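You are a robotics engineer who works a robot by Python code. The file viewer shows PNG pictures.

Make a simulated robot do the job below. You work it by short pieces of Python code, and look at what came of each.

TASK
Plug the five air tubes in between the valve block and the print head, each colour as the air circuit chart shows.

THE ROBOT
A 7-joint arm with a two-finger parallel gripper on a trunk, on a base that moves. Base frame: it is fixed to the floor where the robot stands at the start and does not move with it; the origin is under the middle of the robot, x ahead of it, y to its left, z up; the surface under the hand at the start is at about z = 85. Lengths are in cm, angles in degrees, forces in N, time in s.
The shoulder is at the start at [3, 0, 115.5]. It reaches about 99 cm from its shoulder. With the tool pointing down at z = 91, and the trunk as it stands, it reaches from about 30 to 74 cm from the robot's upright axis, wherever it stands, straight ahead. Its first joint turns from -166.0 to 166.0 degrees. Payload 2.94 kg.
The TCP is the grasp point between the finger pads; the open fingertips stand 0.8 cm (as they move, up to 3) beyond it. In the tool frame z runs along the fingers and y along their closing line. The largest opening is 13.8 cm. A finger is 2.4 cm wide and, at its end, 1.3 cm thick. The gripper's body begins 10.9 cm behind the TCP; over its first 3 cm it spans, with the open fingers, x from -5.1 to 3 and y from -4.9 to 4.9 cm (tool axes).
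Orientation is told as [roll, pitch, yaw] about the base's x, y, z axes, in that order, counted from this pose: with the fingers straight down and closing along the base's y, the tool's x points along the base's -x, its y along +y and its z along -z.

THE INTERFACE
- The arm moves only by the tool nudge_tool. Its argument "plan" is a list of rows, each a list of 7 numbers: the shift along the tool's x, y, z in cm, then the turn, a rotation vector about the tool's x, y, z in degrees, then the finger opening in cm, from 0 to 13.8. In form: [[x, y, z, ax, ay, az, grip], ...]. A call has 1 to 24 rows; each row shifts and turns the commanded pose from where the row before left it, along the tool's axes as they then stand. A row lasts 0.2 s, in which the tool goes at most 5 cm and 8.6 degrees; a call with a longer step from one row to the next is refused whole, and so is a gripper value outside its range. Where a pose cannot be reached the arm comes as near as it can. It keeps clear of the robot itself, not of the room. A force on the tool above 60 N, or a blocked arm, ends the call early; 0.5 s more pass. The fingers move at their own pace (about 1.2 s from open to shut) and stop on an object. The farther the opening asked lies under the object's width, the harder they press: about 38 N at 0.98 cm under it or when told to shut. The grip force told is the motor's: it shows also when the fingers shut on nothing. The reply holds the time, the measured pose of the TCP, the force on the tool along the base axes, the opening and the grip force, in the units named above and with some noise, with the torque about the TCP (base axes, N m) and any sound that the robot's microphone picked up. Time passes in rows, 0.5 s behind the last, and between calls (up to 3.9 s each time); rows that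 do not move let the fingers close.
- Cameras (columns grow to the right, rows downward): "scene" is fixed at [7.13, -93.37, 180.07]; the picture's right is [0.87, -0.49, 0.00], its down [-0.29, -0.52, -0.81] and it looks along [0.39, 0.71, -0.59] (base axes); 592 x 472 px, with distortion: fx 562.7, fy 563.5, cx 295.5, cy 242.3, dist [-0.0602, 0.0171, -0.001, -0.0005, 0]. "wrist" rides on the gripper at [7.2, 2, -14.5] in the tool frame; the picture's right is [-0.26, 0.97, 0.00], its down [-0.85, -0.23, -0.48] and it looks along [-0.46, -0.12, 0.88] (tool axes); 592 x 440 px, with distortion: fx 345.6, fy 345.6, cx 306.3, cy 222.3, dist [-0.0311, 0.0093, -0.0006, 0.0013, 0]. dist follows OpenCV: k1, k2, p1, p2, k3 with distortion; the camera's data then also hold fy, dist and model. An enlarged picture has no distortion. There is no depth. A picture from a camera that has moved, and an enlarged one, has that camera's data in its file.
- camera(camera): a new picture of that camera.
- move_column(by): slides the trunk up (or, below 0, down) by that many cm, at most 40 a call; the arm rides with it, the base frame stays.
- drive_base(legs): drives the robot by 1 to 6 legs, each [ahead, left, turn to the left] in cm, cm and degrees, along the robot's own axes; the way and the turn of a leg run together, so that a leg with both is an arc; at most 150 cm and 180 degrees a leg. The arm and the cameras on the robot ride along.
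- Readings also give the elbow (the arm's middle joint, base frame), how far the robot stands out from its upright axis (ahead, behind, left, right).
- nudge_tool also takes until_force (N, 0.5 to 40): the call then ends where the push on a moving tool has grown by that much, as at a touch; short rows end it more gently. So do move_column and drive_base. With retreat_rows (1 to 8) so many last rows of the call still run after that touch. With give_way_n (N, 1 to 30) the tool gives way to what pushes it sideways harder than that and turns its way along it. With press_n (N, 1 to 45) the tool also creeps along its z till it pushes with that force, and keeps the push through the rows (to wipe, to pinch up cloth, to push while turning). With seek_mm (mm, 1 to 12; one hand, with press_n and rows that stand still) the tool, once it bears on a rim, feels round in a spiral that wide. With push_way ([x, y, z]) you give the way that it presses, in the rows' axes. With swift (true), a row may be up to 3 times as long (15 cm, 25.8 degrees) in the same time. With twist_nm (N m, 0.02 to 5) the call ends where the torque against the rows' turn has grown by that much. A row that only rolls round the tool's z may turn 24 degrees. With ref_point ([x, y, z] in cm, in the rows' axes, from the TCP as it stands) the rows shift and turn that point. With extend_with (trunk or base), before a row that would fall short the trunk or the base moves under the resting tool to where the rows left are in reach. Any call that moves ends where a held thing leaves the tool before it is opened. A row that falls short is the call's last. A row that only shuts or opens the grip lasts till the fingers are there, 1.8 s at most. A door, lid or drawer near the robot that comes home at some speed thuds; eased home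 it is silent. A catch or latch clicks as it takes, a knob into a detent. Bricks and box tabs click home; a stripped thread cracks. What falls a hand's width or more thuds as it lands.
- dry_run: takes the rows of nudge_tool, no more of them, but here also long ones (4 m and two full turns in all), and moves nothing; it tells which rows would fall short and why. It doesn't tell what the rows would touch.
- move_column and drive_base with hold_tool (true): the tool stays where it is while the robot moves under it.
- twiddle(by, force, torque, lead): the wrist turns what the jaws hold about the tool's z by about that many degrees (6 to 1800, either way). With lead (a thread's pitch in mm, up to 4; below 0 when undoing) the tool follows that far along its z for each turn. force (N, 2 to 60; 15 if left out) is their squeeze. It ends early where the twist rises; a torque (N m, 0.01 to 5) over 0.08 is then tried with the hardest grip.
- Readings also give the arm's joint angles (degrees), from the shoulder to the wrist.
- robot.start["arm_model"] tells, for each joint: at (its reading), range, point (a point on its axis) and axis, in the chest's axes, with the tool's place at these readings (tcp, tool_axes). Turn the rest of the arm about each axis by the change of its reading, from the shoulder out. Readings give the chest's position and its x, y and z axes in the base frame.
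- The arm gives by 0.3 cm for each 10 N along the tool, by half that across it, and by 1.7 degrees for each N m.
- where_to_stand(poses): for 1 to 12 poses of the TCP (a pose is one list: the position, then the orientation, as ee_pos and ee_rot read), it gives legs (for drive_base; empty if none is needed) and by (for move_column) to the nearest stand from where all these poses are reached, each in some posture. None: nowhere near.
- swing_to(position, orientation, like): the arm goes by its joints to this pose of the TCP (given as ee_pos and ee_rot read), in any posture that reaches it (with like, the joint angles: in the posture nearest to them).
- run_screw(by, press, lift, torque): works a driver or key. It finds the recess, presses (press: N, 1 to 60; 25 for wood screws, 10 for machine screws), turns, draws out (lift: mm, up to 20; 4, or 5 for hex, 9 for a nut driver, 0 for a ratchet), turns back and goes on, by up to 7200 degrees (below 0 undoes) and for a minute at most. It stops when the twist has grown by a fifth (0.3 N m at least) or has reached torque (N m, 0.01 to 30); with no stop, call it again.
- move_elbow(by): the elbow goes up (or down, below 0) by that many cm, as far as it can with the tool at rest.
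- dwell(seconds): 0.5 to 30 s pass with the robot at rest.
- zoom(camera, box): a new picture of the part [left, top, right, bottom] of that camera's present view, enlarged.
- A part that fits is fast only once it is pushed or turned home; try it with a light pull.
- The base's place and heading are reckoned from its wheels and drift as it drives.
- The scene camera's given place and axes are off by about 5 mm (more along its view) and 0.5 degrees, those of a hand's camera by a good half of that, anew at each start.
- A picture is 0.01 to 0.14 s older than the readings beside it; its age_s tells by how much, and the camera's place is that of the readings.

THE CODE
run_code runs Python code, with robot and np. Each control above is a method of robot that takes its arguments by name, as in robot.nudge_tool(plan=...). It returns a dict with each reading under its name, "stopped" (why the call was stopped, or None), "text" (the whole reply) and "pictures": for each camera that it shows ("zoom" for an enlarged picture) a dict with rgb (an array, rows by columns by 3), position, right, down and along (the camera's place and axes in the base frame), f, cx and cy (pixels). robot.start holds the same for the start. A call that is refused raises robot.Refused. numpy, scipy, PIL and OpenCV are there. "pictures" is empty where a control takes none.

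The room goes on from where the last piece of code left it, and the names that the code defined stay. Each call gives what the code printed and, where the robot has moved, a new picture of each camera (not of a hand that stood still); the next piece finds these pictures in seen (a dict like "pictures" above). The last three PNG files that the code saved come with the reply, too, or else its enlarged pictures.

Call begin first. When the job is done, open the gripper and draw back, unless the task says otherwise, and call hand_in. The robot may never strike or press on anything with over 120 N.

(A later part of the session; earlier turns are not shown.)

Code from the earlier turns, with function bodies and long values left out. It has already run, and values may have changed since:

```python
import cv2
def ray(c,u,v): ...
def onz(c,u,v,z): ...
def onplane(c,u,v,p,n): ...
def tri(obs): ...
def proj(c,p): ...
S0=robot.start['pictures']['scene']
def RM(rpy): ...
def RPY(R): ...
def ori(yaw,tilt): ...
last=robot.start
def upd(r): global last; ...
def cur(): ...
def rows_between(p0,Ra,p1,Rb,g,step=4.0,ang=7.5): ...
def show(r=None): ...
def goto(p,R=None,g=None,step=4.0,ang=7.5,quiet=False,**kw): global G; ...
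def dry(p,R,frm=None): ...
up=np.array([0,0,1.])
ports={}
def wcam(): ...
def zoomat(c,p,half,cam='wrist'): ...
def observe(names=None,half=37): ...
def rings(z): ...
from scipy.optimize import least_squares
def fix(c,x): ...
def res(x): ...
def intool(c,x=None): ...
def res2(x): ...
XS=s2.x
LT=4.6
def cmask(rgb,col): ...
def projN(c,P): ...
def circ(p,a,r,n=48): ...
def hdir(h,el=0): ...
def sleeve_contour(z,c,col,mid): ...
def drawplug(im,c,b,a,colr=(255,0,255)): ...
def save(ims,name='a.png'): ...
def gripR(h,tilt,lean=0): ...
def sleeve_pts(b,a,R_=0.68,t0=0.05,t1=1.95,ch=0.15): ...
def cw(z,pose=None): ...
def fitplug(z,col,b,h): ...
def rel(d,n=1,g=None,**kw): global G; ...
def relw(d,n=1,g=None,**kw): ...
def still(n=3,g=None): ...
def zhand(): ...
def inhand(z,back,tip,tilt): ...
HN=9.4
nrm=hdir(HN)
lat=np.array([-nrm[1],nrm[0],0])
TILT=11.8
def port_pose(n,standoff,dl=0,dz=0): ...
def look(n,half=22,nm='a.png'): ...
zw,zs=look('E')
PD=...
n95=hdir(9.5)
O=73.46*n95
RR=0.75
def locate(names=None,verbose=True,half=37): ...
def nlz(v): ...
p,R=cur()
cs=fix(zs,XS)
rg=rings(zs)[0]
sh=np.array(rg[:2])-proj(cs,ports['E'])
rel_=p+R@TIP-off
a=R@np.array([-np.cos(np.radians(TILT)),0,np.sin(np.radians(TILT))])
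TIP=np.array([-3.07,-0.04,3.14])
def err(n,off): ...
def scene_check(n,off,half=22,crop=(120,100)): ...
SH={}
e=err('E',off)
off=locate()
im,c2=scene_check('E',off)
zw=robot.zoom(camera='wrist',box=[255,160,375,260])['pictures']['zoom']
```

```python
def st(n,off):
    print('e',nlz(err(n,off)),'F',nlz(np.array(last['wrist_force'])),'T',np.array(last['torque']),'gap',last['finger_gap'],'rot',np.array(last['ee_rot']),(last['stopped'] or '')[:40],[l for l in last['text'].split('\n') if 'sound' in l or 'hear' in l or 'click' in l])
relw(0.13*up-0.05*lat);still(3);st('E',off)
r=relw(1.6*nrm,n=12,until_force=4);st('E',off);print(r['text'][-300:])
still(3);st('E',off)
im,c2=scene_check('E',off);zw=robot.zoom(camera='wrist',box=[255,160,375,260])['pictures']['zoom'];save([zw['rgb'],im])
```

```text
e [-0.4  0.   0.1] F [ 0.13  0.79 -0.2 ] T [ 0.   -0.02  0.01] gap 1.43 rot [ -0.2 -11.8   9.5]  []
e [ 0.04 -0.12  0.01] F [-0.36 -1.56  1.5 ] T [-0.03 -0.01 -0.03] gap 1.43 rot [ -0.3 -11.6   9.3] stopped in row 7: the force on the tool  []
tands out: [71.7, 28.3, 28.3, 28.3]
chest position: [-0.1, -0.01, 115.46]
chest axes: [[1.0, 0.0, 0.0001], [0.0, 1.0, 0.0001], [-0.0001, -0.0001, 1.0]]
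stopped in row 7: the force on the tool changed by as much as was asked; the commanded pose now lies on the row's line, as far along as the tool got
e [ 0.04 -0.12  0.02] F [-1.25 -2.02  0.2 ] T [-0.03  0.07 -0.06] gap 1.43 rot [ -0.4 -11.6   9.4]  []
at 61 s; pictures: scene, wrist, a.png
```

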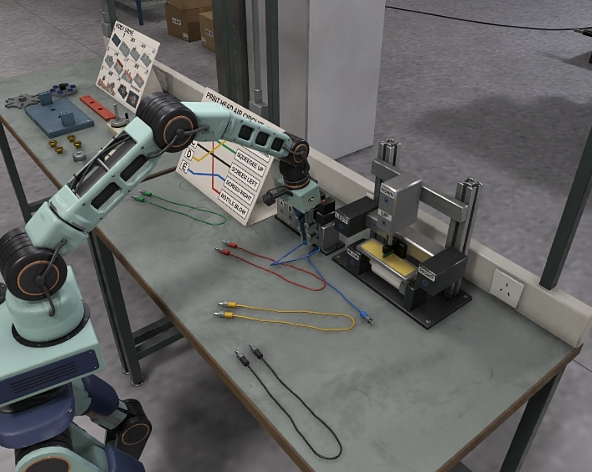

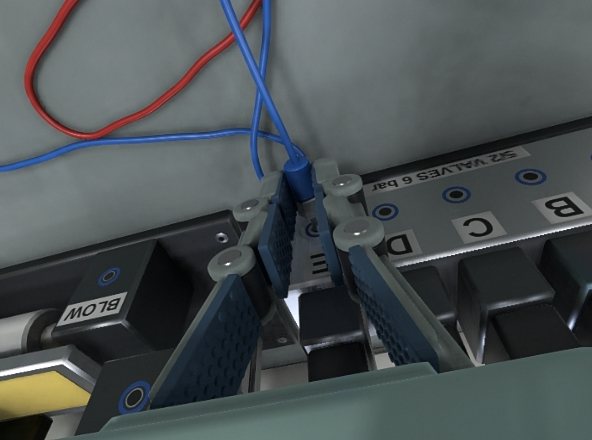

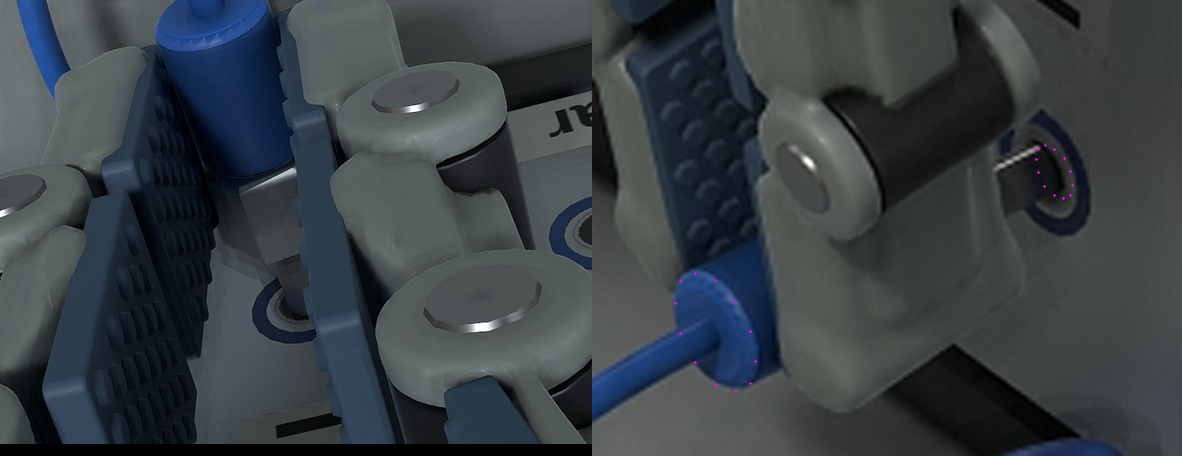

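```python
relw(-0.1*lat);still(3);st('E',off)
for i in range(6):
    r=relw(0.2*nrm,n=2);t1=r['text'];still(3);st('E',off)
    if 'sound' in t1: print(t1)
    if np.array(last['wrist_force'])@nrm<-9: break
im,c2=scene_check('E',off);zw=robot.zoom(camera='wrist',box=[255,160,375,260])['pictures']['zoom'];save([zw['rgb'],im])
```

```text
e [ 0.04 -0.11  0.03] F [-0.07 -0.39 -0.5 ] T [-0.04  0.02 -0.02] gap 1.43 rot [ -0.2 -11.7   9.4]  []
e [ 0.1  -0.16  0.15] F [-0.89 -1.68  0.6 ] T [-0.05  0.03 -0.01] gap 1.43 rot [ -0.2 -11.6   9.3]  []
e [ 0.22 -0.13  0.23] F [-3.07 -0.81 -0.7 ] T [-0.03  0.06 -0.01] gap 1.43 rot [ -0.2 -11.5   9.3]  []
e [ 0.54 -0.19  0.1 ] F [-2.3  -1.65  0.3 ] T [-0.02  0.06 -0.01] gap 1.43 rot [ -0.2 -11.5   9.3]  []
e [ 0.72 -0.14  0.12] F [-5.14 -1.68  0.6 ] T [-0.01  0.11  0.  ] gap 1.43 rot [ -0.3 -11.4   9.4]  []
e [ 0.75 -0.16  0.02] F [-6.48 -1.77  1.4 ] T [-0.05  0.13 -0.04] gap 1.43 rot [ -0.3 -11.2   9.2]  []
e [ 0.78 -0.14  0.01] F [-7.64 -1.47  1.  ] T [-0.07  0.16 -0.04] gap 1.43 rot [ -0.3 -11.1   9.2]  []
at 71 s; pictures: scene, wrist, a.png
```

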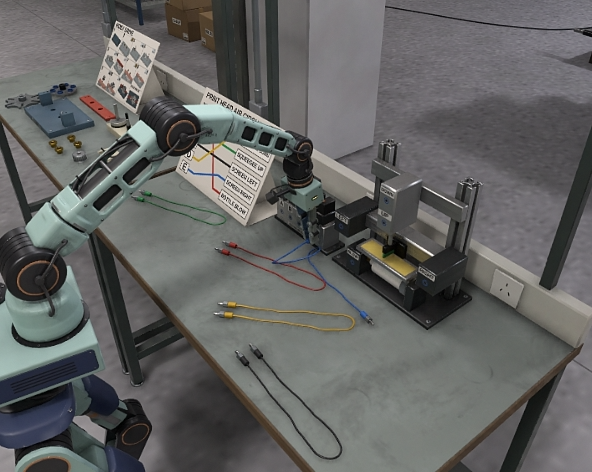

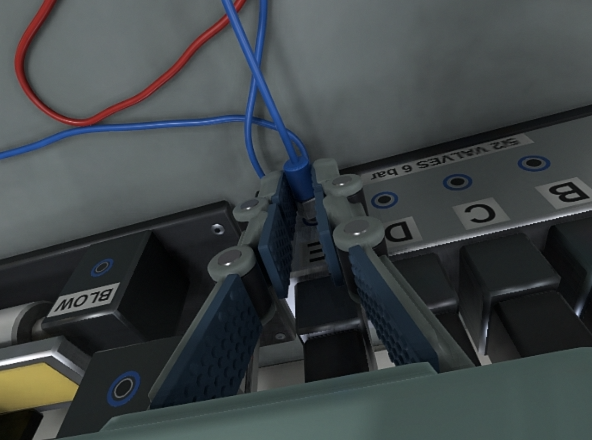

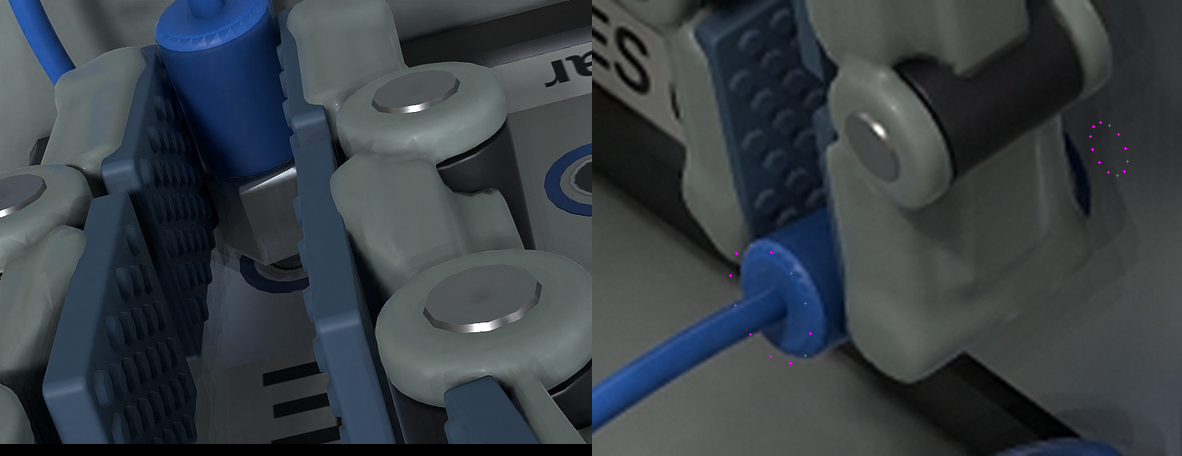

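```python
STD=('time','ee_pos','ee_rot','wrist_force','torque','finger_gap','gripper_force','joint','elbow','trunk','robot x','stands','chest')
def extra(r): return [l for l in r['text'].split('\n') if not l.startswith(STD)]
for i in range(10):
    r=relw(0.25*nrm,n=2);x=extra(r);r=still(3);st('E',off)
    if x or extra(r): print(x,extra(r))
    if np.array(last['wrist_force'])@nrm<-20 or any('click' in l for l in x+extra(r)): break
im,c2=scene_check('E',off);zw=robot.zoom(camera='wrist',box=[255,160,375,260])['pictures']['zoom'];save([zw['rgb'],im])
```

```text
e [ 0.84 -0.07  0.06] F [-11.18  -2.     0.5 ] T [-0.11  0.25 -0.07] gap 1.43 rot [ -0.5 -10.9   9.4]  []
[] ['mean force: [-11.35, -3.06, 1.01]']
e [ 1.22 -0.12  0.16] F [-9.01 -1.14  0.4 ] T [-0.04  0.21 -0.01] gap 1.43 rot [ -0.3 -11.1   9.3]  []
['heard: snap'] ['mean force: [-8.43, -2.66, 0.52]']
e [ 1.25 -0.11  0.14] F [-11.43  -0.44   1.6 ] T [-0.06  0.27 -0.07] gap 1.43 rot [ -0.3 -10.7   9.3]  []
[] ['mean force: [-11.63, -3.48, 1.32]']
e [ 1.42 -0.11  0.08] F [-17.31  -1.7    1.7 ] T [-0.11  0.38 -0.18] gap 1.43 rot [ -0.2 -10.7   9.5]  []
[] ['mean force: [-16.76, -3.81, 1.84]']
e [ 1.43 -0.11  0.08] F [-22.85  -1.49   3.7 ] T [-0.07  0.43 -0.13] gap 1.43 rot [ -0.2 -10.5   9.4]  []
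[] ['mean force: [-22.05, -5.27, 3.15]']
at 77 s; pictures: scene, wrist, a.png
```

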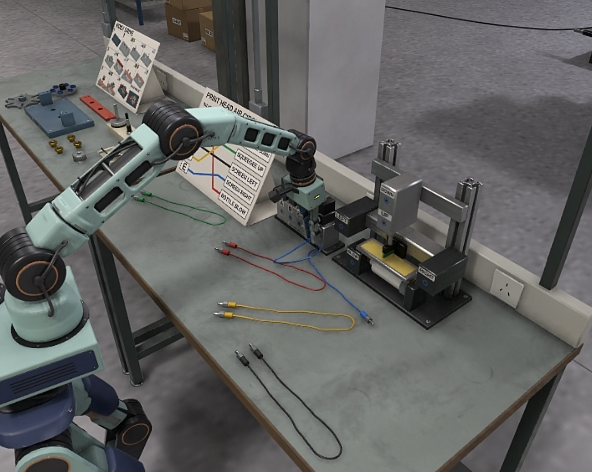

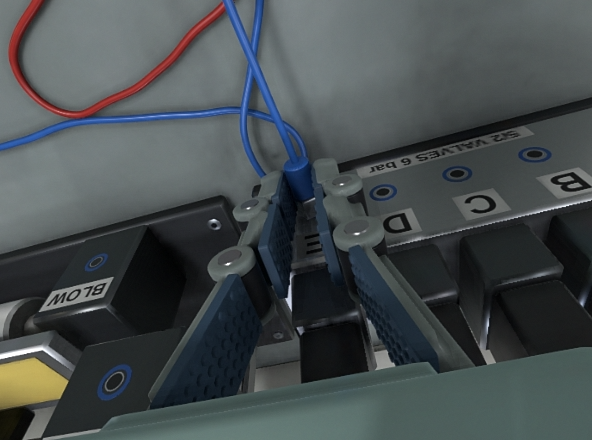

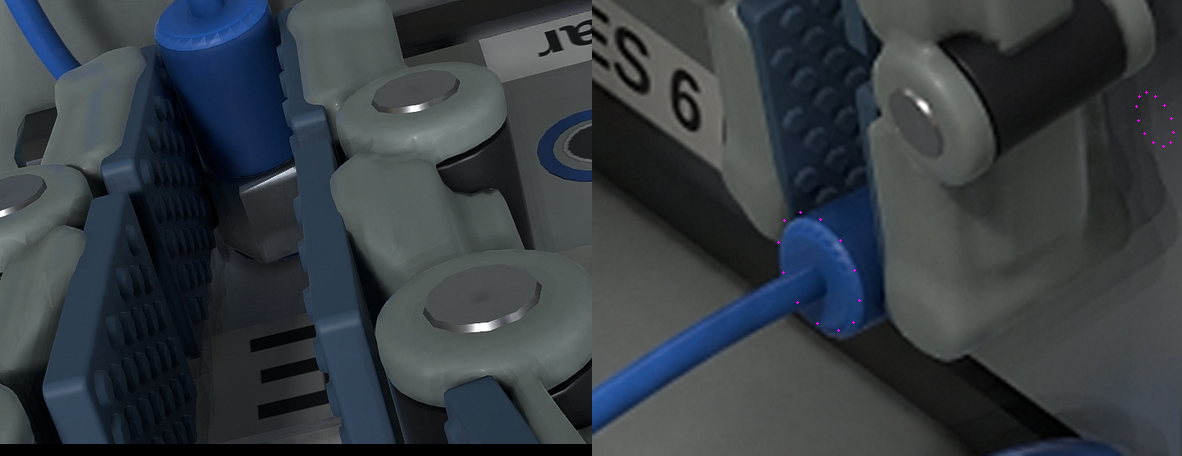

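```python
def Fm(r=None):
    r=r or last
    for l in r['text'].split('\n'):
        if l.startswith('mean force'): return nlz(np.array(eval(l.split(':')[1])))
    return nlz(np.array(r['wrist_force']))
relw(-0.7*nrm,n=3);still(4);st('E',off);print(Fm())
for i in range(6):
    r=relw(-0.15*nrm);still(4);st('E',off);print(Fm(),extra(r))
    if Fm()[0]>3.5: break
relw(0.15*nrm);still(4);st('E',off)
still(1,g=2.3);still(2);st('E',off)
rel([0,0,-5],n=4,until_force=4);show()
zs=zoomat(fix(S0,XS),ports['E']-1.5*nrm,25,'scene');zw=zoomat(cw(wcam()),ports['E']-1.5*nrm,45);save([zw['rgb'],zs['rgb']])
```

```text
e [ 1.42 -0.12  0.09] F [-10.24  -1.85   0.7 ] T [-0.09  0.26 -0.09] gap 1.43 rot [ -0.1 -11.1   9.3]  []
[-9.22 -1.39  0.54]
e [ 1.42 -0.12  0.09] F [-6.64 -1.54  1.2 ] T [-0.05  0.23 -0.14] gap 1.43 rot [ -0.1 -11.3   9.3]  []
[-6.9  -0.75  0.31] []
e [ 1.41 -0.12  0.09] F [-3.86 -0.68  0.1 ] T [-0.07  0.19 -0.09] gap 1.43 rot [ -0.1 -11.4   9.3]  []
[-4.14 -1.   -0.42] []
e [ 1.34 -0.26  0.12] F [ 0.28 -0.15 -0.4 ] T [ 0.02  0.09 -0.06] gap 1.43 rot [ -0.1 -11.7   9.5]  []
[-0.51 -0.67 -0.4 ] []
e [ 1.33 -0.26  0.12] F [ 2.43  0.61 -1.4 ] T [ 0.   -0.03 -0.05] gap 1.43 rot [  0.1 -12.    9.4]  []
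[ 2.61  0.02 -1.  ] []
e [ 1.32 -0.27  0.12] F [ 4.34 -0.11 -2.3 ] T [-0.01 -0.06 -0.06] gap 1.43 rot [  0.  -12.2   9.5]  []
[ 4.98  0.42 -1.52] []
e [ 1.33 -0.28  0.12] F [ 2.8  -0.26 -0.8 ] T [ 0.02 -0.02 -0.05] gap 1.43 rot [ -0.1 -12.1   9.5]  []
e [ 1.25 -0.11  0.25] F [-0.07  0.82 -0.3 ] T [0.02 0.01 0.01] gap 2.31 rot [ -0.1 -12.1   9.5]  []
t 89.7 pos [69.05 11.76 97.03] rot [  0.  -12.2   9.5] F [ 0.4  0.5 -1.1] gap 2.31 gf 0.5 J [-6.2 47.8  7.1 70.7 -7.2 49.8  5. ] stop None
at 90 s; pictures: scene, wrist, a.png
```

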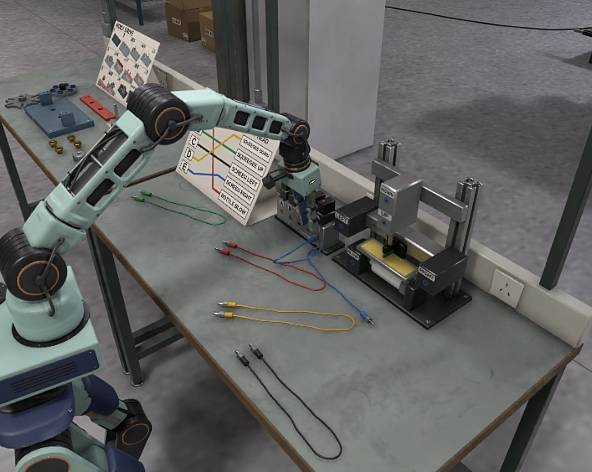

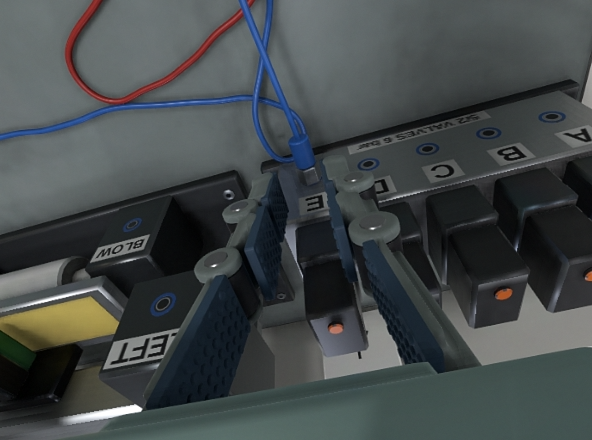

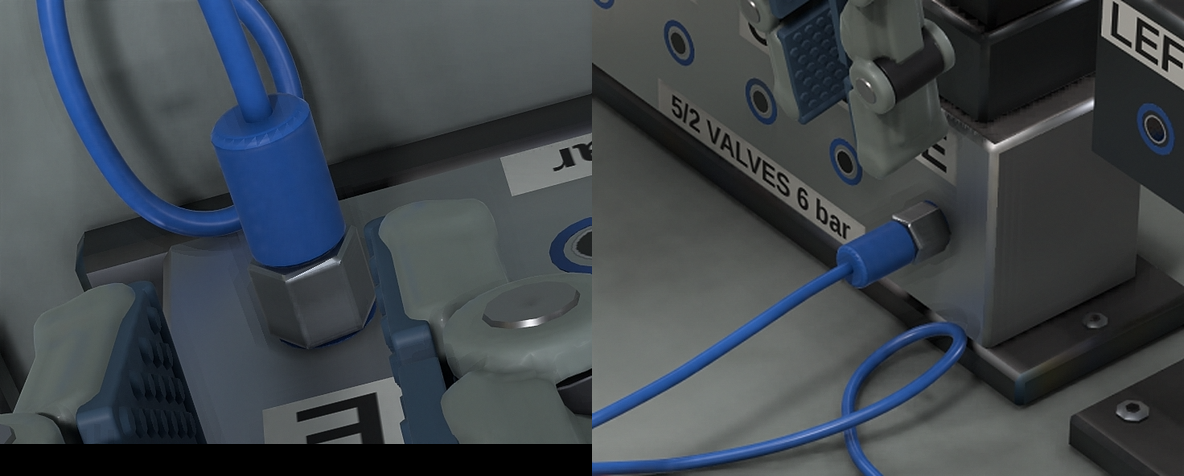

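```python
ZA=85.85;ZF=2.75;GX=1.3
def sc(): return fix(robot.camera(camera='scene')['pictures']['scene'],XS)
def scene_zoom(p,half=25): return fix(zoomat(fix(S0,XS),p,half,'scene'),XS)
def plug_from(c,back,tip):
    A=onz(c,*back,ZA);B=onz(c,*tip,ZA);return A,np.degrees(np.arctan2(*(B-A)[1::-1])),np.linalg.norm(A-B)
def pickpose(b,h,tilt,above,lean=0):
    R=gripR(h,tilt,lean);g=b+GX*hdir(h);return g-R[:,2]*(2.35+above),R
def seeplug(col,b,h,half=45):
    z=zoomat(cw(wcam()),b+2*hdir(h),half);b2,h2,e=fitplug(z,col,b,h);p,R=cur()
    print('plug',b2,round(h2,1),e,'grip pt in tool',R.T@(b2+GX*hdir(h2)-p),'axis',R.T@hdir(h2))
    return b2,h2,drawplug(z['rgb'].copy(),cw(z),b2,hdir(h2))
goto([62,6,104],ori(-10,15))
goto([60,-8,102],ori(-75,18),g=2.2);still(3)
c=cw(wcam());zs=scene_zoom([68,-16,85.8]);
z=zoomat(c,[68,-16,85.8],50);save([z['rgb'],zs['rgb']])
print(dry(ports['RIGHT']+1.4*nrm-ori(HN,18)@np.array([-3.1,0,3.4]),ori(HN,18)))
```

```text
t 90.9 pos [ 61.98   6.04 104.1 ] rot [ -0.3 -14.8 -10. ] F [-1.2 -0.5  1.6] gap 2.31 gf 0.1 J [-8.2 29.5 -0.1 90.9 -6.6 45.7 22.2] stop None
t 93.1 pos [ 60.16  -7.99 101.99] rot [  0.1 -17.8 -75. ] F [-0.3  0.6 -0.4] gap 2.19 gf 0.1 J [-15.1  36.2 -22.   86.8  -5.   53.6  75.5] stop None
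every row is in reach
at 94 s; pictures: scene, wrist, a.png
```

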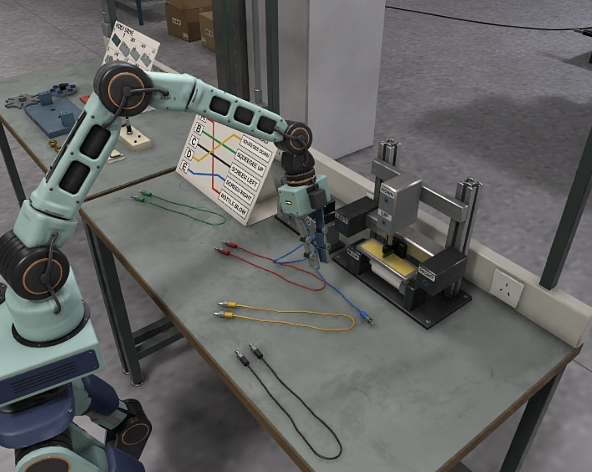

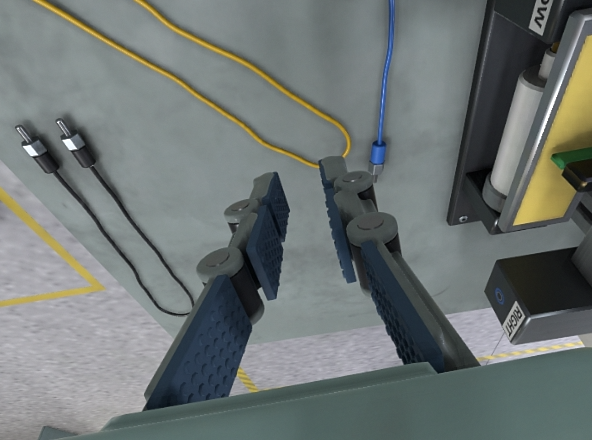

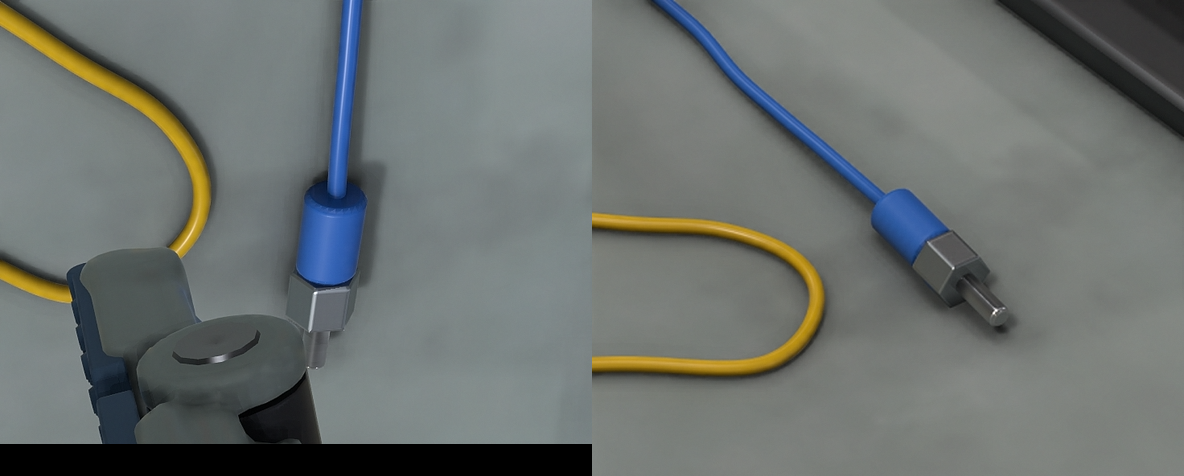

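```python
def align(col,b,h,tilt,gap=2.1,dh=0):
    goto(*pickpose(b,h+dh,tilt,5),g=gap,quiet=True);still(3)
    b,h,im1=seeplug(col,b,h)
    goto(*pickpose(b,h+dh,tilt,1.9),until_force=4,quiet=True);still(3);show()
    b,h,im2=seeplug(col,b,h)
    save([im1,im2]);return b,h
b,h=np.array([68.8,-15.3,ZA]),-91
b,h,_=seeplug('blue',b,h)
TILT=17
b,h=align('blue',b,h,TILT,2.0,dh=1)
```

```text
plug [ 68.75 -15.27  85.85] -87.6 [0.06 0.66 1.04] grip pt in tool [-5.16  6.11 18.61] axis [-0.93 -0.22  0.3 ]
plug [ 68.51 -15.17  85.85] -87.9 [0.05 0.67 1.03] grip pt in tool [-0.04 -0.05  7.28] axis [-0.96 -0.02  0.29]
t 98.2 pos [ 68.4  -15.36  89.97] rot [  0.2 -17.  -86.8] F [ 0.4 -0.4  0.3] gap 1.94 gf 0.0 J [ -3.4  62.6 -20.9  57.9   2.   58.1  79.7] stop None
plug [ 68.44 -15.29  85.85] -87.5 [0.13 0.66 1.05] grip pt in tool [0.03 0.01 4.3 ] axis [-0.96 -0.01  0.29]
at 98 s; pictures: scene, wrist, a.png
```

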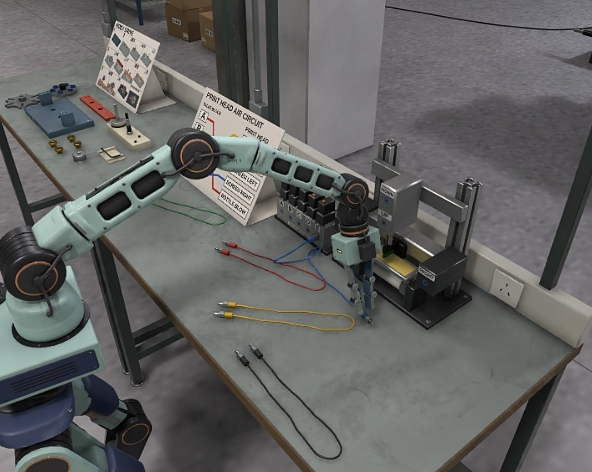

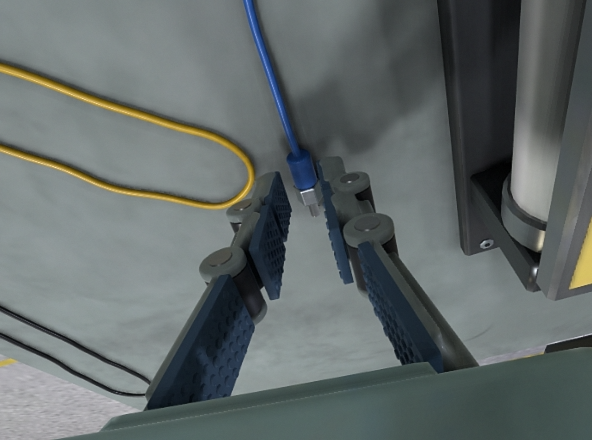

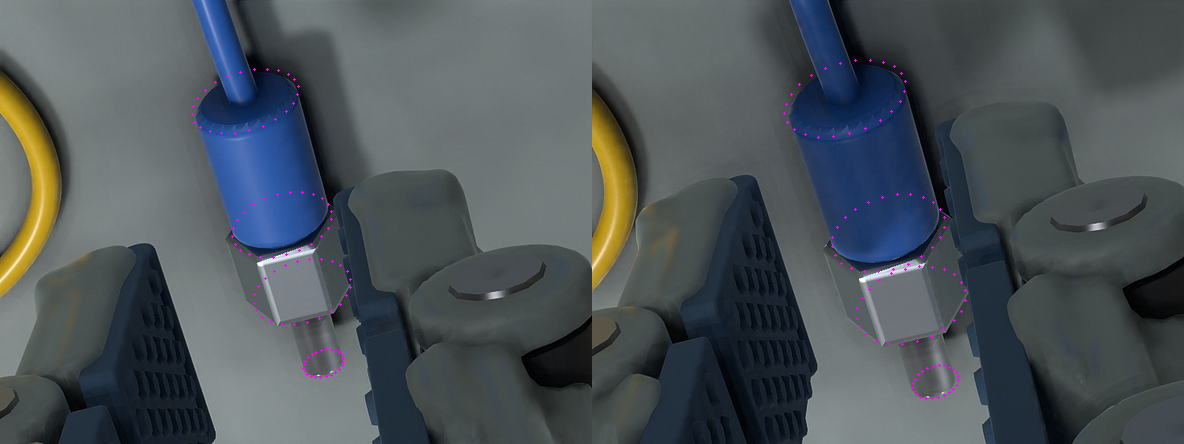

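```python
def zhand(): return robot.zoom(camera='wrist',box=[250,145,370,245])['pictures']['zoom']
def axis_t(): return np.array([-np.cos(np.radians(TILT)),0,np.sin(np.radians(TILT))])
def grab(b,h,lift=4):
    global TIP,TILT
    p,R=cur();g=R.T@(b+GX*hdir(h)-p)
    if abs(g[1])>0.06 or abs(g[0])>0.2: rel([g[0],g[1],0]);still(2)
    r=rel([0,0,g[2]-2.35+0.7],n=14,until_force=3);still(3)
    p,R=cur();g=R.T@(b+GX*hdir(h)-p);print('touch z',p[2],'grip pt',g,'F',Fm(),(r['stopped'] or 'NO TOUCH')[:30])
    if g[2]>2.75: print('too high; not closing');save([zhand()['rgb']]);return False
    if Fm()[2]>1: rel([0,0,-0.08])
    still(1,g=0.0);still(3);p,R=cur()
    TILT=float(np.degrees(np.arcsin((R.T@hdir(h))[2])))
    TIP=R.T@(b+LT*hdir(h)-p);TIP[1]=-0.04
    relw([0,0,lift],n=4);still(3);show();print('TIP',TIP,'TILT',TILT)
    z=zhand();im=drawplug(z['rgb'].copy(),intool(z),TIP-LT*axis_t(),axis_t())
    p,R=cur();zs=scene_zoom(p+R[:,2]*2,22)
    save([im,zs['rgb']]);return True
grab(b,h)
```

```text
touch z 88.17 grip pt [ 0.06 -0.13  2.41] F [-0.02  0.18  0.33] stopped in row 12: the force o
t 105.4 pos [ 68.58 -15.93  92.08] rot [ -0.2 -17.1 -86.7] F [-0.1 -1.  -1. ] gap 1.6 gf 37.7 J [ -2.8  61.4 -21.2  56.6   1.9  60.8  78.6] stop None
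TIP [-3.07 -0.04  3.35] TILT 17.1011070627851
at 106 s; pictures: scene, wrist, a.png
```

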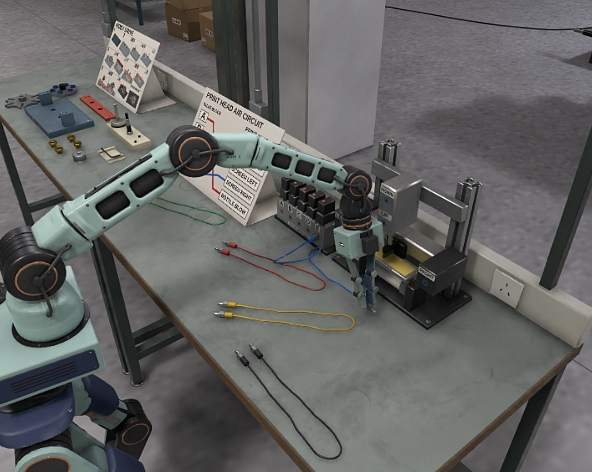

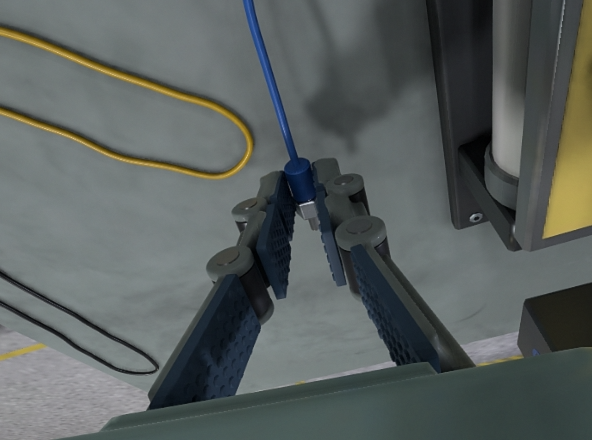

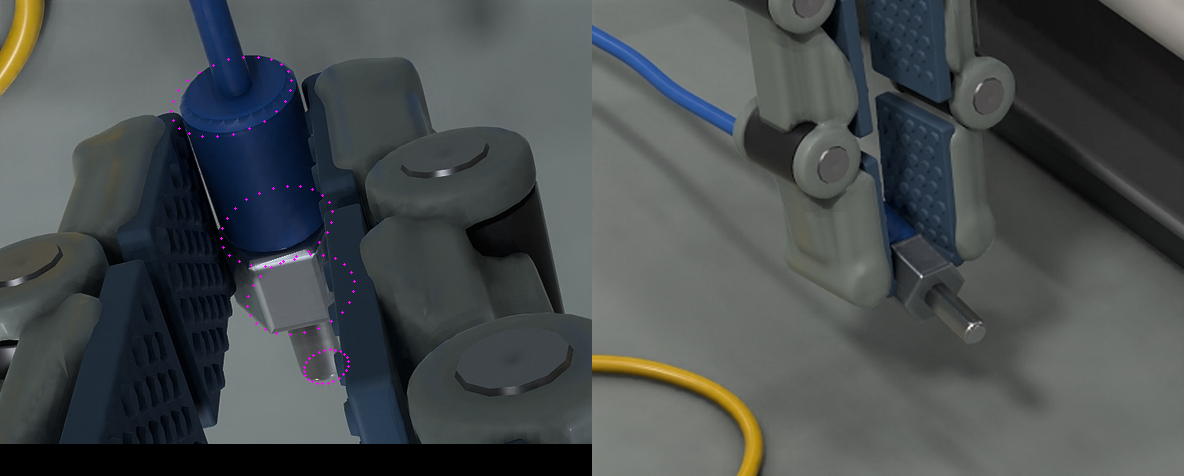

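```python
relw([0,0,-3],n=3);r=relw([0,0,-1.4],n=10,until_force=3);still(2);show()
still(1,g=2.1);still(2)
rel([0,0,-1.9],n=2);still(3)
GX=0.65
b,h,im=seeplug('blue',b,h)
goto(*pickpose(b,h,TILT,1.9),until_force=4,quiet=True);still(3);show()
b,h,im=seeplug('blue',b,h)
grab(b,h)
```

```text
t 109.7 pos [ 68.63 -15.97  88.1 ] rot [ -0.2 -17.1 -86.7] F [ 0.  -0.8  0.5] gap 1.6 gf 37.9 J [ -2.7  64.8 -20.9  56.8   2.3  57.3  79.5] stop None
plug [ 68.52 -15.22  85.85] -88.8 [0.07 0.65 1.06] grip pt in tool [ 0.77 -0.    4.07] axis [-0.96 -0.04  0.29]
t 113.6 pos [ 68.5  -14.49  89.95] rot [ -0.2 -17.1 -88.9] F [0.1 0.2 0.3] gap 2.12 gf 0.0 J [ -4.1  63.6 -21.5  56.2   2.5  60.   82.1] stop None
plug [ 68.47 -15.13  85.85] -88.7 [0.1  0.65 1.06] grip pt in tool [-0.03 -0.03  4.3 ] axis [-0.96  0.    0.29]
touch z 88.03 grip pt [ 0.13 -0.09  2.24] F [-0.04  0.14  0.45] stopped in row 12: the force o
t 120.8 pos [ 68.49 -15.09  92.24] rot [ -0.2 -17.1 -88.9] F [ 0.5  0.2 -0.4] gap 1.38 gf 37.9 J [ -3.7  61.8 -21.8  56.    2.4  61.9  81.1] stop None
TIP [-3.65 -0.04  3.4 ] TILT 17.099042602732435
at 121 s; pictures: scene, wrist, a.png
```

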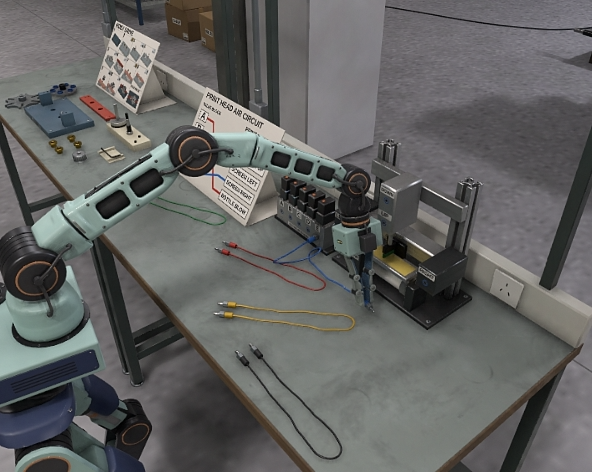

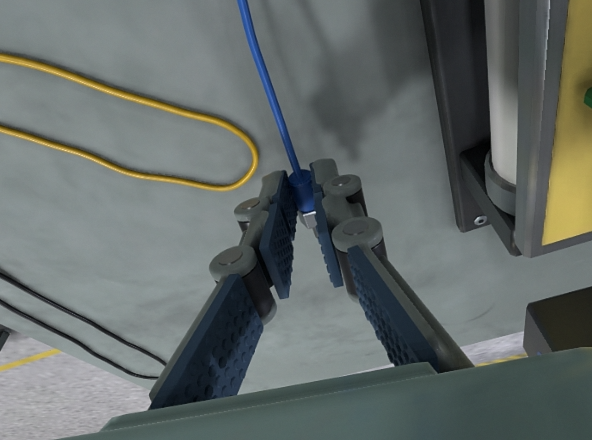

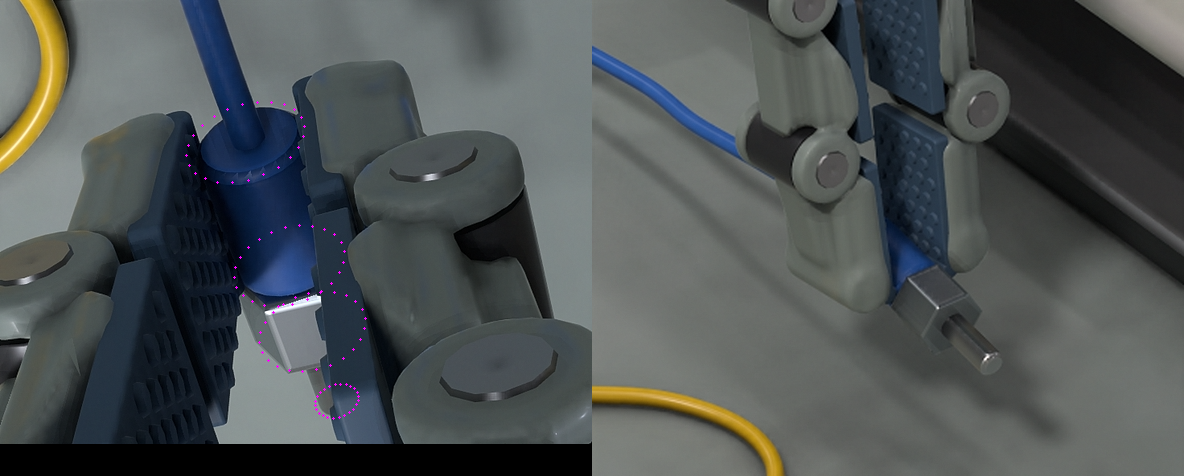

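```python
TIP[1]=-0.02
goto([63,-16,99],ori(-70,TILT),step=2.5,ang=6)
goto(*port_pose('RIGHT',9,2,1),step=2.5,ang=6)
def pre(n,d=2.0,names=None):
    global off
    goto(*port_pose(n,d),step=2.0,until_force=5,quiet=True);still(3);show()
    off=locate(names);print('e',nlz(err(n,off)))
    im,c2=scene_check(n,off);z=zhand2();zi=drawplug(z['rgb'].copy(),intool(z),TIP-LT*axis_t(),axis_t())
    for u in projN(cw(z),circ(ports[n]+off,nrm,RR,20)): cv2.circle(zi,(int(round(u[0])),int(round(u[1]))),1,(255,255,0),-1)
    save([zi,im]);return c2
def zhand2(): return robot.zoom(camera='wrist',box=[245,160,385,270])['pictures']['zoom']
c2=pre('RIGHT')
```

```text
t 122.1 pos [ 62.99 -15.96  98.89] rot [  0.4 -17.3 -70.1] F [ 0.  -0.4  0. ] gap 1.38 gf 37.7 J [ -4.   42.3 -19.3  81.   -2.5  49.4  62. ] stop None
t 125.4 pos [ 64.7  -24.21 101.09] rot [ -0.1 -17.    9.1] F [ 0.3 -0.1  0.1] gap 1.38 gf 37.7 J [ 34.1  43.2  14.7  74.1  -1.1  49.4 -33. ] stop None
t 129.5 pos [ 72.09 -24.97 100.24] rot [  0.1 -16.9   9.6] F [ 0.3  0.2 -0.4] gap 1.38 gf 37.8 J [ 28.5  57.7  13.3  48.   -2.6  60.6 -31.4] stop None
rings [] offset n,lat,z [0. 0. 0.] res [] size []
e [-1.93  0.01  0.08]
at 130 s; pictures: scene, wrist, a.png
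```

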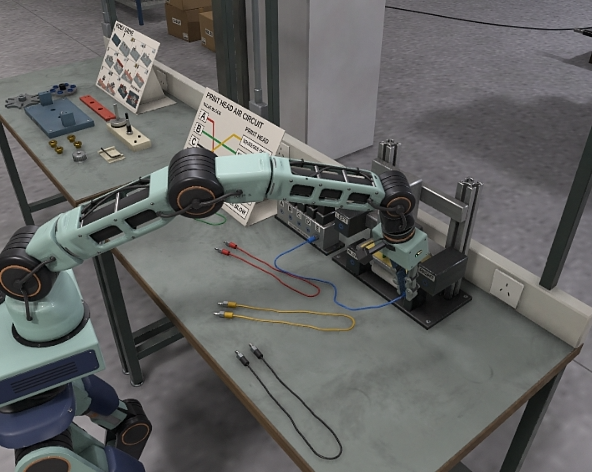

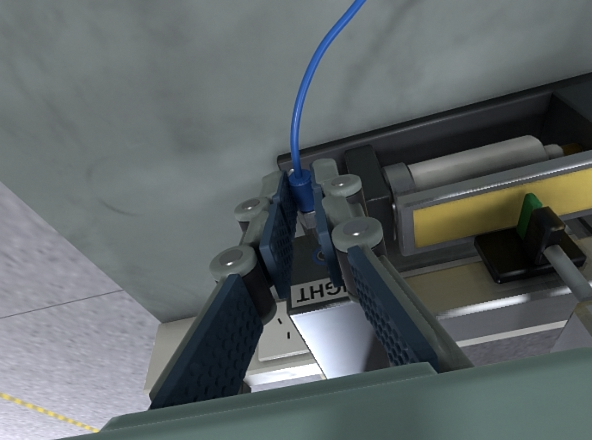

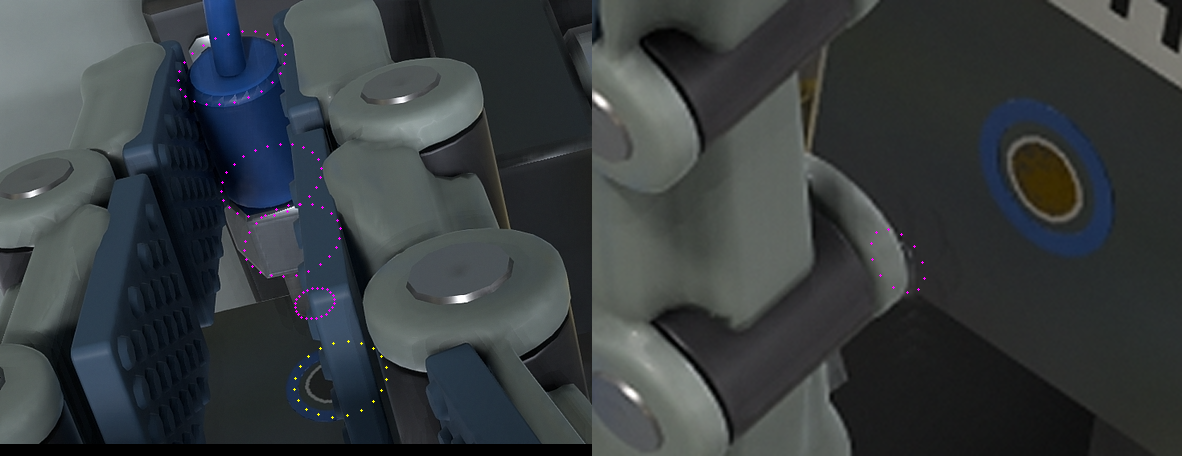

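```python
def locate(names=None,verbose=True,half=37,x0=None):
    c=cw(wcam());obs={};x0=np.zeros(3) if x0 is None else x0
    for n in names or ports:
        if n in obs or (ports[n]-c['position'])@c['along']<3: continue
        u,v=proj(c,ports[n])
        if not(10<u<582 and 10<v<400): continue
        z=cw(zoomat(c,ports[n],half))
        for rg in rings(z):
            P=onplane(z,rg[0],rg[1],ports[n],nrm);k=min(ports,key=lambda k:np.linalg.norm(ports[k]-P))
            if np.linalg.norm(ports[k]-P)<1.2 and k not in obs: obs[k]=(z,rg)
    def ell(z,P):
        (cx,cy),(a,b),an=cv2.fitEllipse(projN(z,circ(P,nrm,RR)).astype(np.float32));return np.array([cx,cy,max(a,b)])
    def f(x):
        o=[]
        for k,(z,rg) in obs.items():
            d=(ports[k]-z['position'])@z['along'];e=ell(z,ports[k]+x)
            o+=list((e[:2]-rg[:2])/z['f']*d/0.03)+[(max(rg[2:4])/e[2]-0.993)/0.012]
        return np.array(o+list((x-x0)/0.2))
    s=least_squares(f,x0+1e-3,jac=lambda x:np.array([(f(x+0.02*e)-f(x-0.02*e))/0.04 for e in np.eye(3)]).T)
    if verbose: print('rings',list(obs),'offset n,lat,z',nlz(s.x),'res',s.fun[:-3])
    return s.x
relw(0.8*lat,n=2);still(4)
off=locate();print('e',nlz(err('RIGHT',off)))
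def view(n):
    im,c2=scene_check(n,off);z=zhand2();zi=drawplug(z['rgb'].copy(),intool(z),TIP-LT*axis_t(),axis_t())
    for u in projN(cw(z),circ(ports[n]+off,nrm,RR,20)): cv2.circle(zi,(int(round(u[0])),int(round(u[1]))),1,(255,255,0),-1)
    save([zi,im]);return c2
view('RIGHT');
```

```text
rings ['RIGHT'] offset n,lat,z [ 0.02 -0.14 -0.08] res [ 0.1   0.01 -0.55]
e [-1.92  0.95 -0.02]
at 131 s; pictures: scene, wrist, a.png
```

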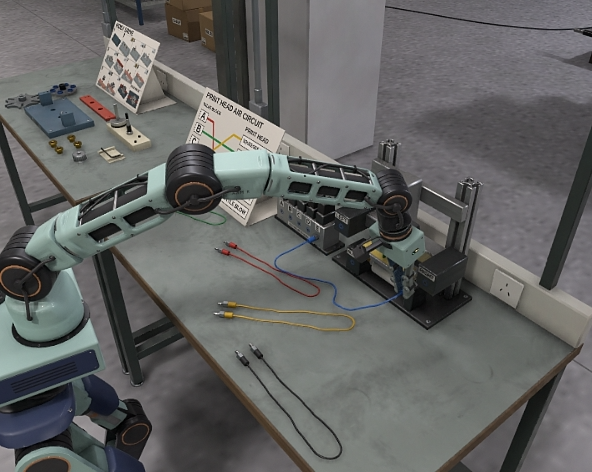

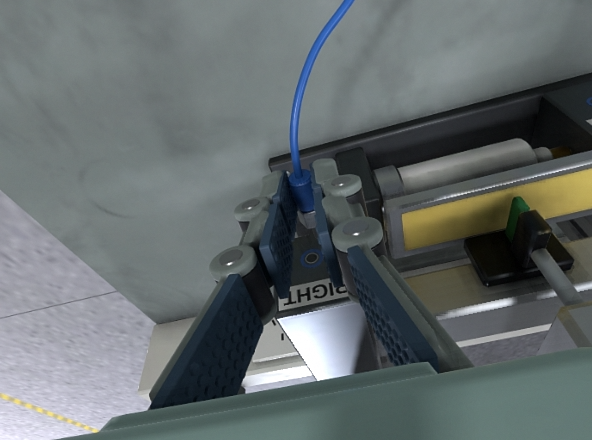

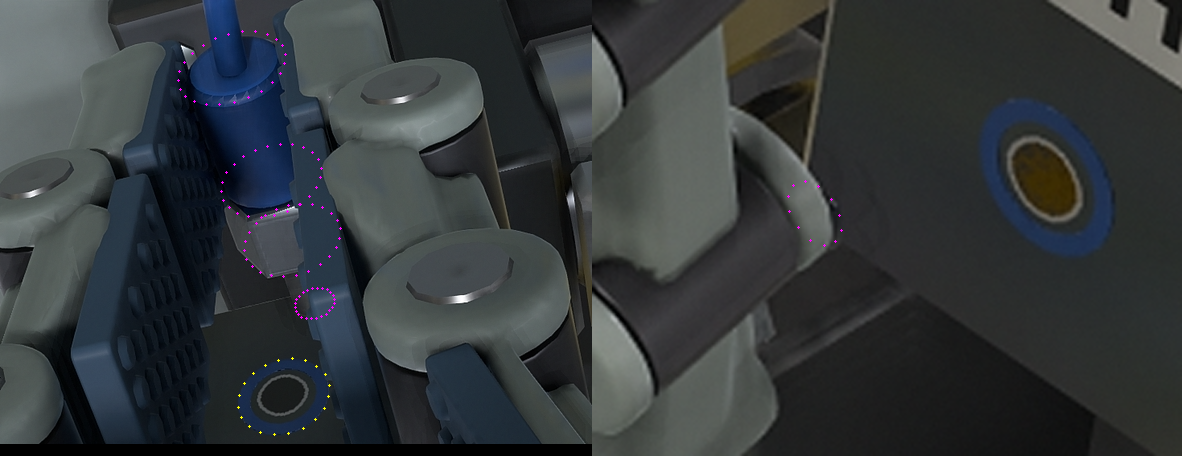

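```python
def centre(n,d=0.5):
    for i in range(3):
        e=err(n,off)+d*nrm
        if i and np.linalg.norm(nlz(e)[1:])<0.07: break
        relw(-e,n=max(1,int(np.linalg.norm(e)/0.5)),until_force=5);still(3)
    print('centred',nlz(err(n,off)),Fm())
def heard(*rs): return [l for r in rs for l in r['text'].split('\n') if l.startswith('heard')]
def push(n,fmax=19):
    snap=False
    for i in range(22):
        F=Fm();e=nlz(err(n,off))
        if F[0]<-fmax and e[0]>0.9: break
        if F[0]<-7 and e[0]<0.3: print('stuck at the mouth');return False
        if F[0]<-fmax-3: print('stuck part way');return False
        c=np.clip(F[1:]*0.025,-0.08,0.08)*(np.abs(F[1:])>0.9)
        r=relw((0.3 if e[0]>0.35 else 0.2)*nrm+c[0]*lat+c[1]*up,n=1);r2=still(3);hd=heard(r,r2)
        snap|=any('snap' in l for l in hd)
        print(nlz(err(n,off)),Fm(),hd or '')
    print('snap',snap);return snap
centre('RIGHT');ok=push('RIGHT');view('RIGHT');
```

```text
centred [-0.56 -0.03  0.03] [-0.39 -0.27 -0.33]
[-0.27  0.04  0.17] [0.61 0.11 0.08] 
[-0.05  0.06  0.16] [ 0.01  0.08 -0.15] 
[ 0.23 -0.03  0.13] [-0.96  0.46  0.06] 
[ 0.3  -0.08  0.13] [-1.48 -0.36  1.06] 
[0.34 0.05 0.21] [-3.18 -0.51  0.38] 
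[ 0.59 -0.06  0.18] [-4.69 -0.14  1.3 ] 
[0.72 0.05 0.16] [-4.34  0.21  0.01] 
[1.03 0.01 0.19] [-7.95  0.37  2.06] 
[1.05 0.07 0.18] [-11.27   1.1    0.64] 
[ 1.45 -0.04  0.28] [-9.09 -0.57  0.34] ['heard: snap']
[ 1.46 -0.04  0.26] [-15.81   1.52   1.58] 
[ 1.63 -0.02  0.11] [-20.63   1.1    0.94] 
snap True
at 150 s; pictures: scene, wrist, a.png
```

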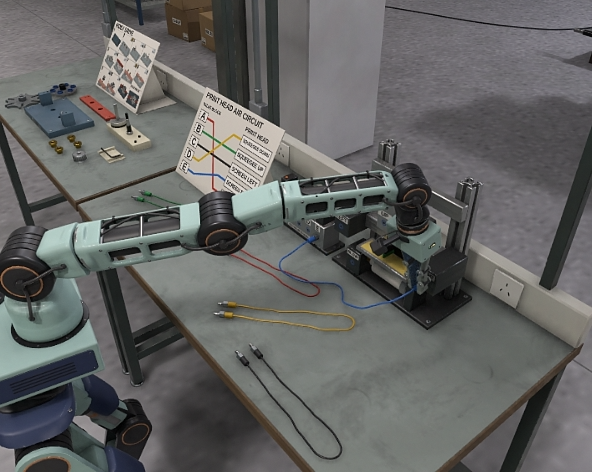

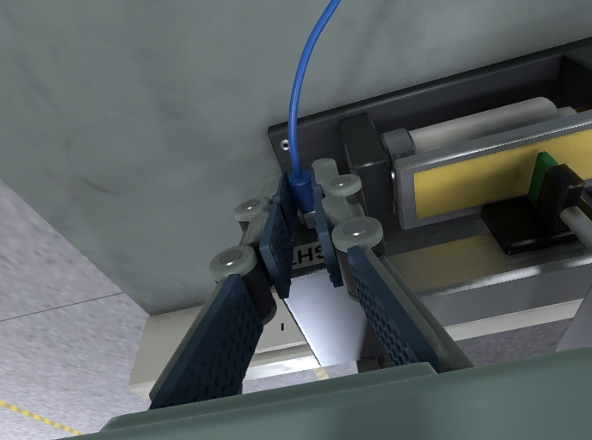

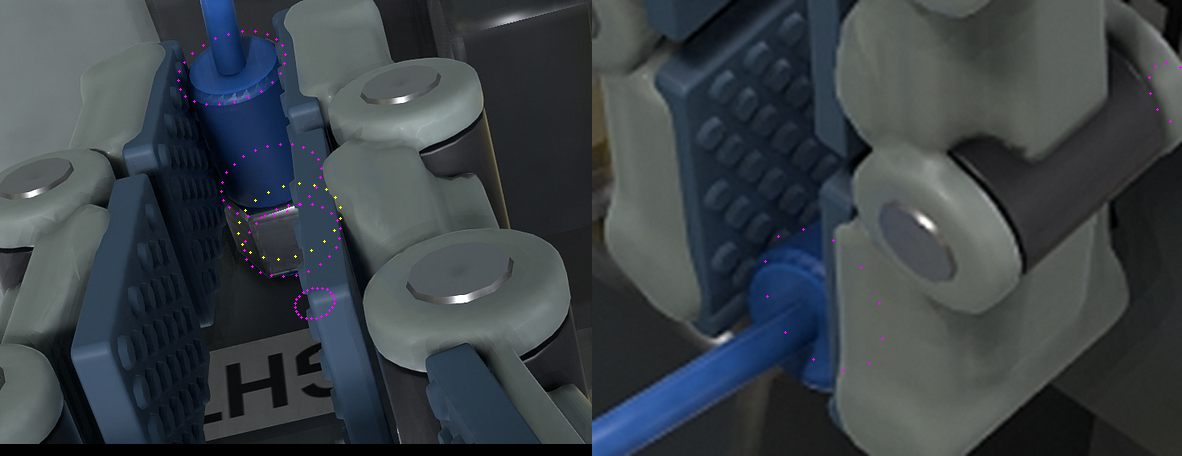

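```python
def release(n,gap=2.2,upby=5):
    F=Fm();relw((F[0]*0.035)*nrm,n=3);still(3)
    d0=nlz(err(n,off))[0]
    for i in range(9):
        r=relw(-0.16*nrm);r2=still(3);F=Fm()
        if heard(r,r2): print(heard(r,r2))
        if F[0]>3.5: break
    d1=nlz(err(n,off))[0];print('pull',F,'depth',round(d0,2),'->',round(d1,2))
    if F[0]<=3.5 or d1<1.0: print('NOT FAST');return False
    relw(F[0]*0.05*nrm);still(3)
    still(1,g=gap);still(2)
    r=rel([0,0,-upby],n=4,until_force=4);show()
    zs=scene_zoom(ports[n]-2*nrm,25);zw=zoomat(cw(wcam()),ports[n]-1.5*nrm,45);save([zw['rgb'],zs['rgb']]);return True
release('RIGHT')
```

```text
pull [ 5.63 -3.21 -2.23] depth 1.43 -> 1.42
t 160.8 pos [ 74.08 -24.67 104.98] rot [ -0.1 -17.    9.4] F [ 0.   0.1 -0.2] gap 2.21 gf 0.1 J [ 27.   61.9  16.5  32.3  -6.4  71.9 -29.2] stop None
at 161 s; pictures: scene, wrist, a.png
```

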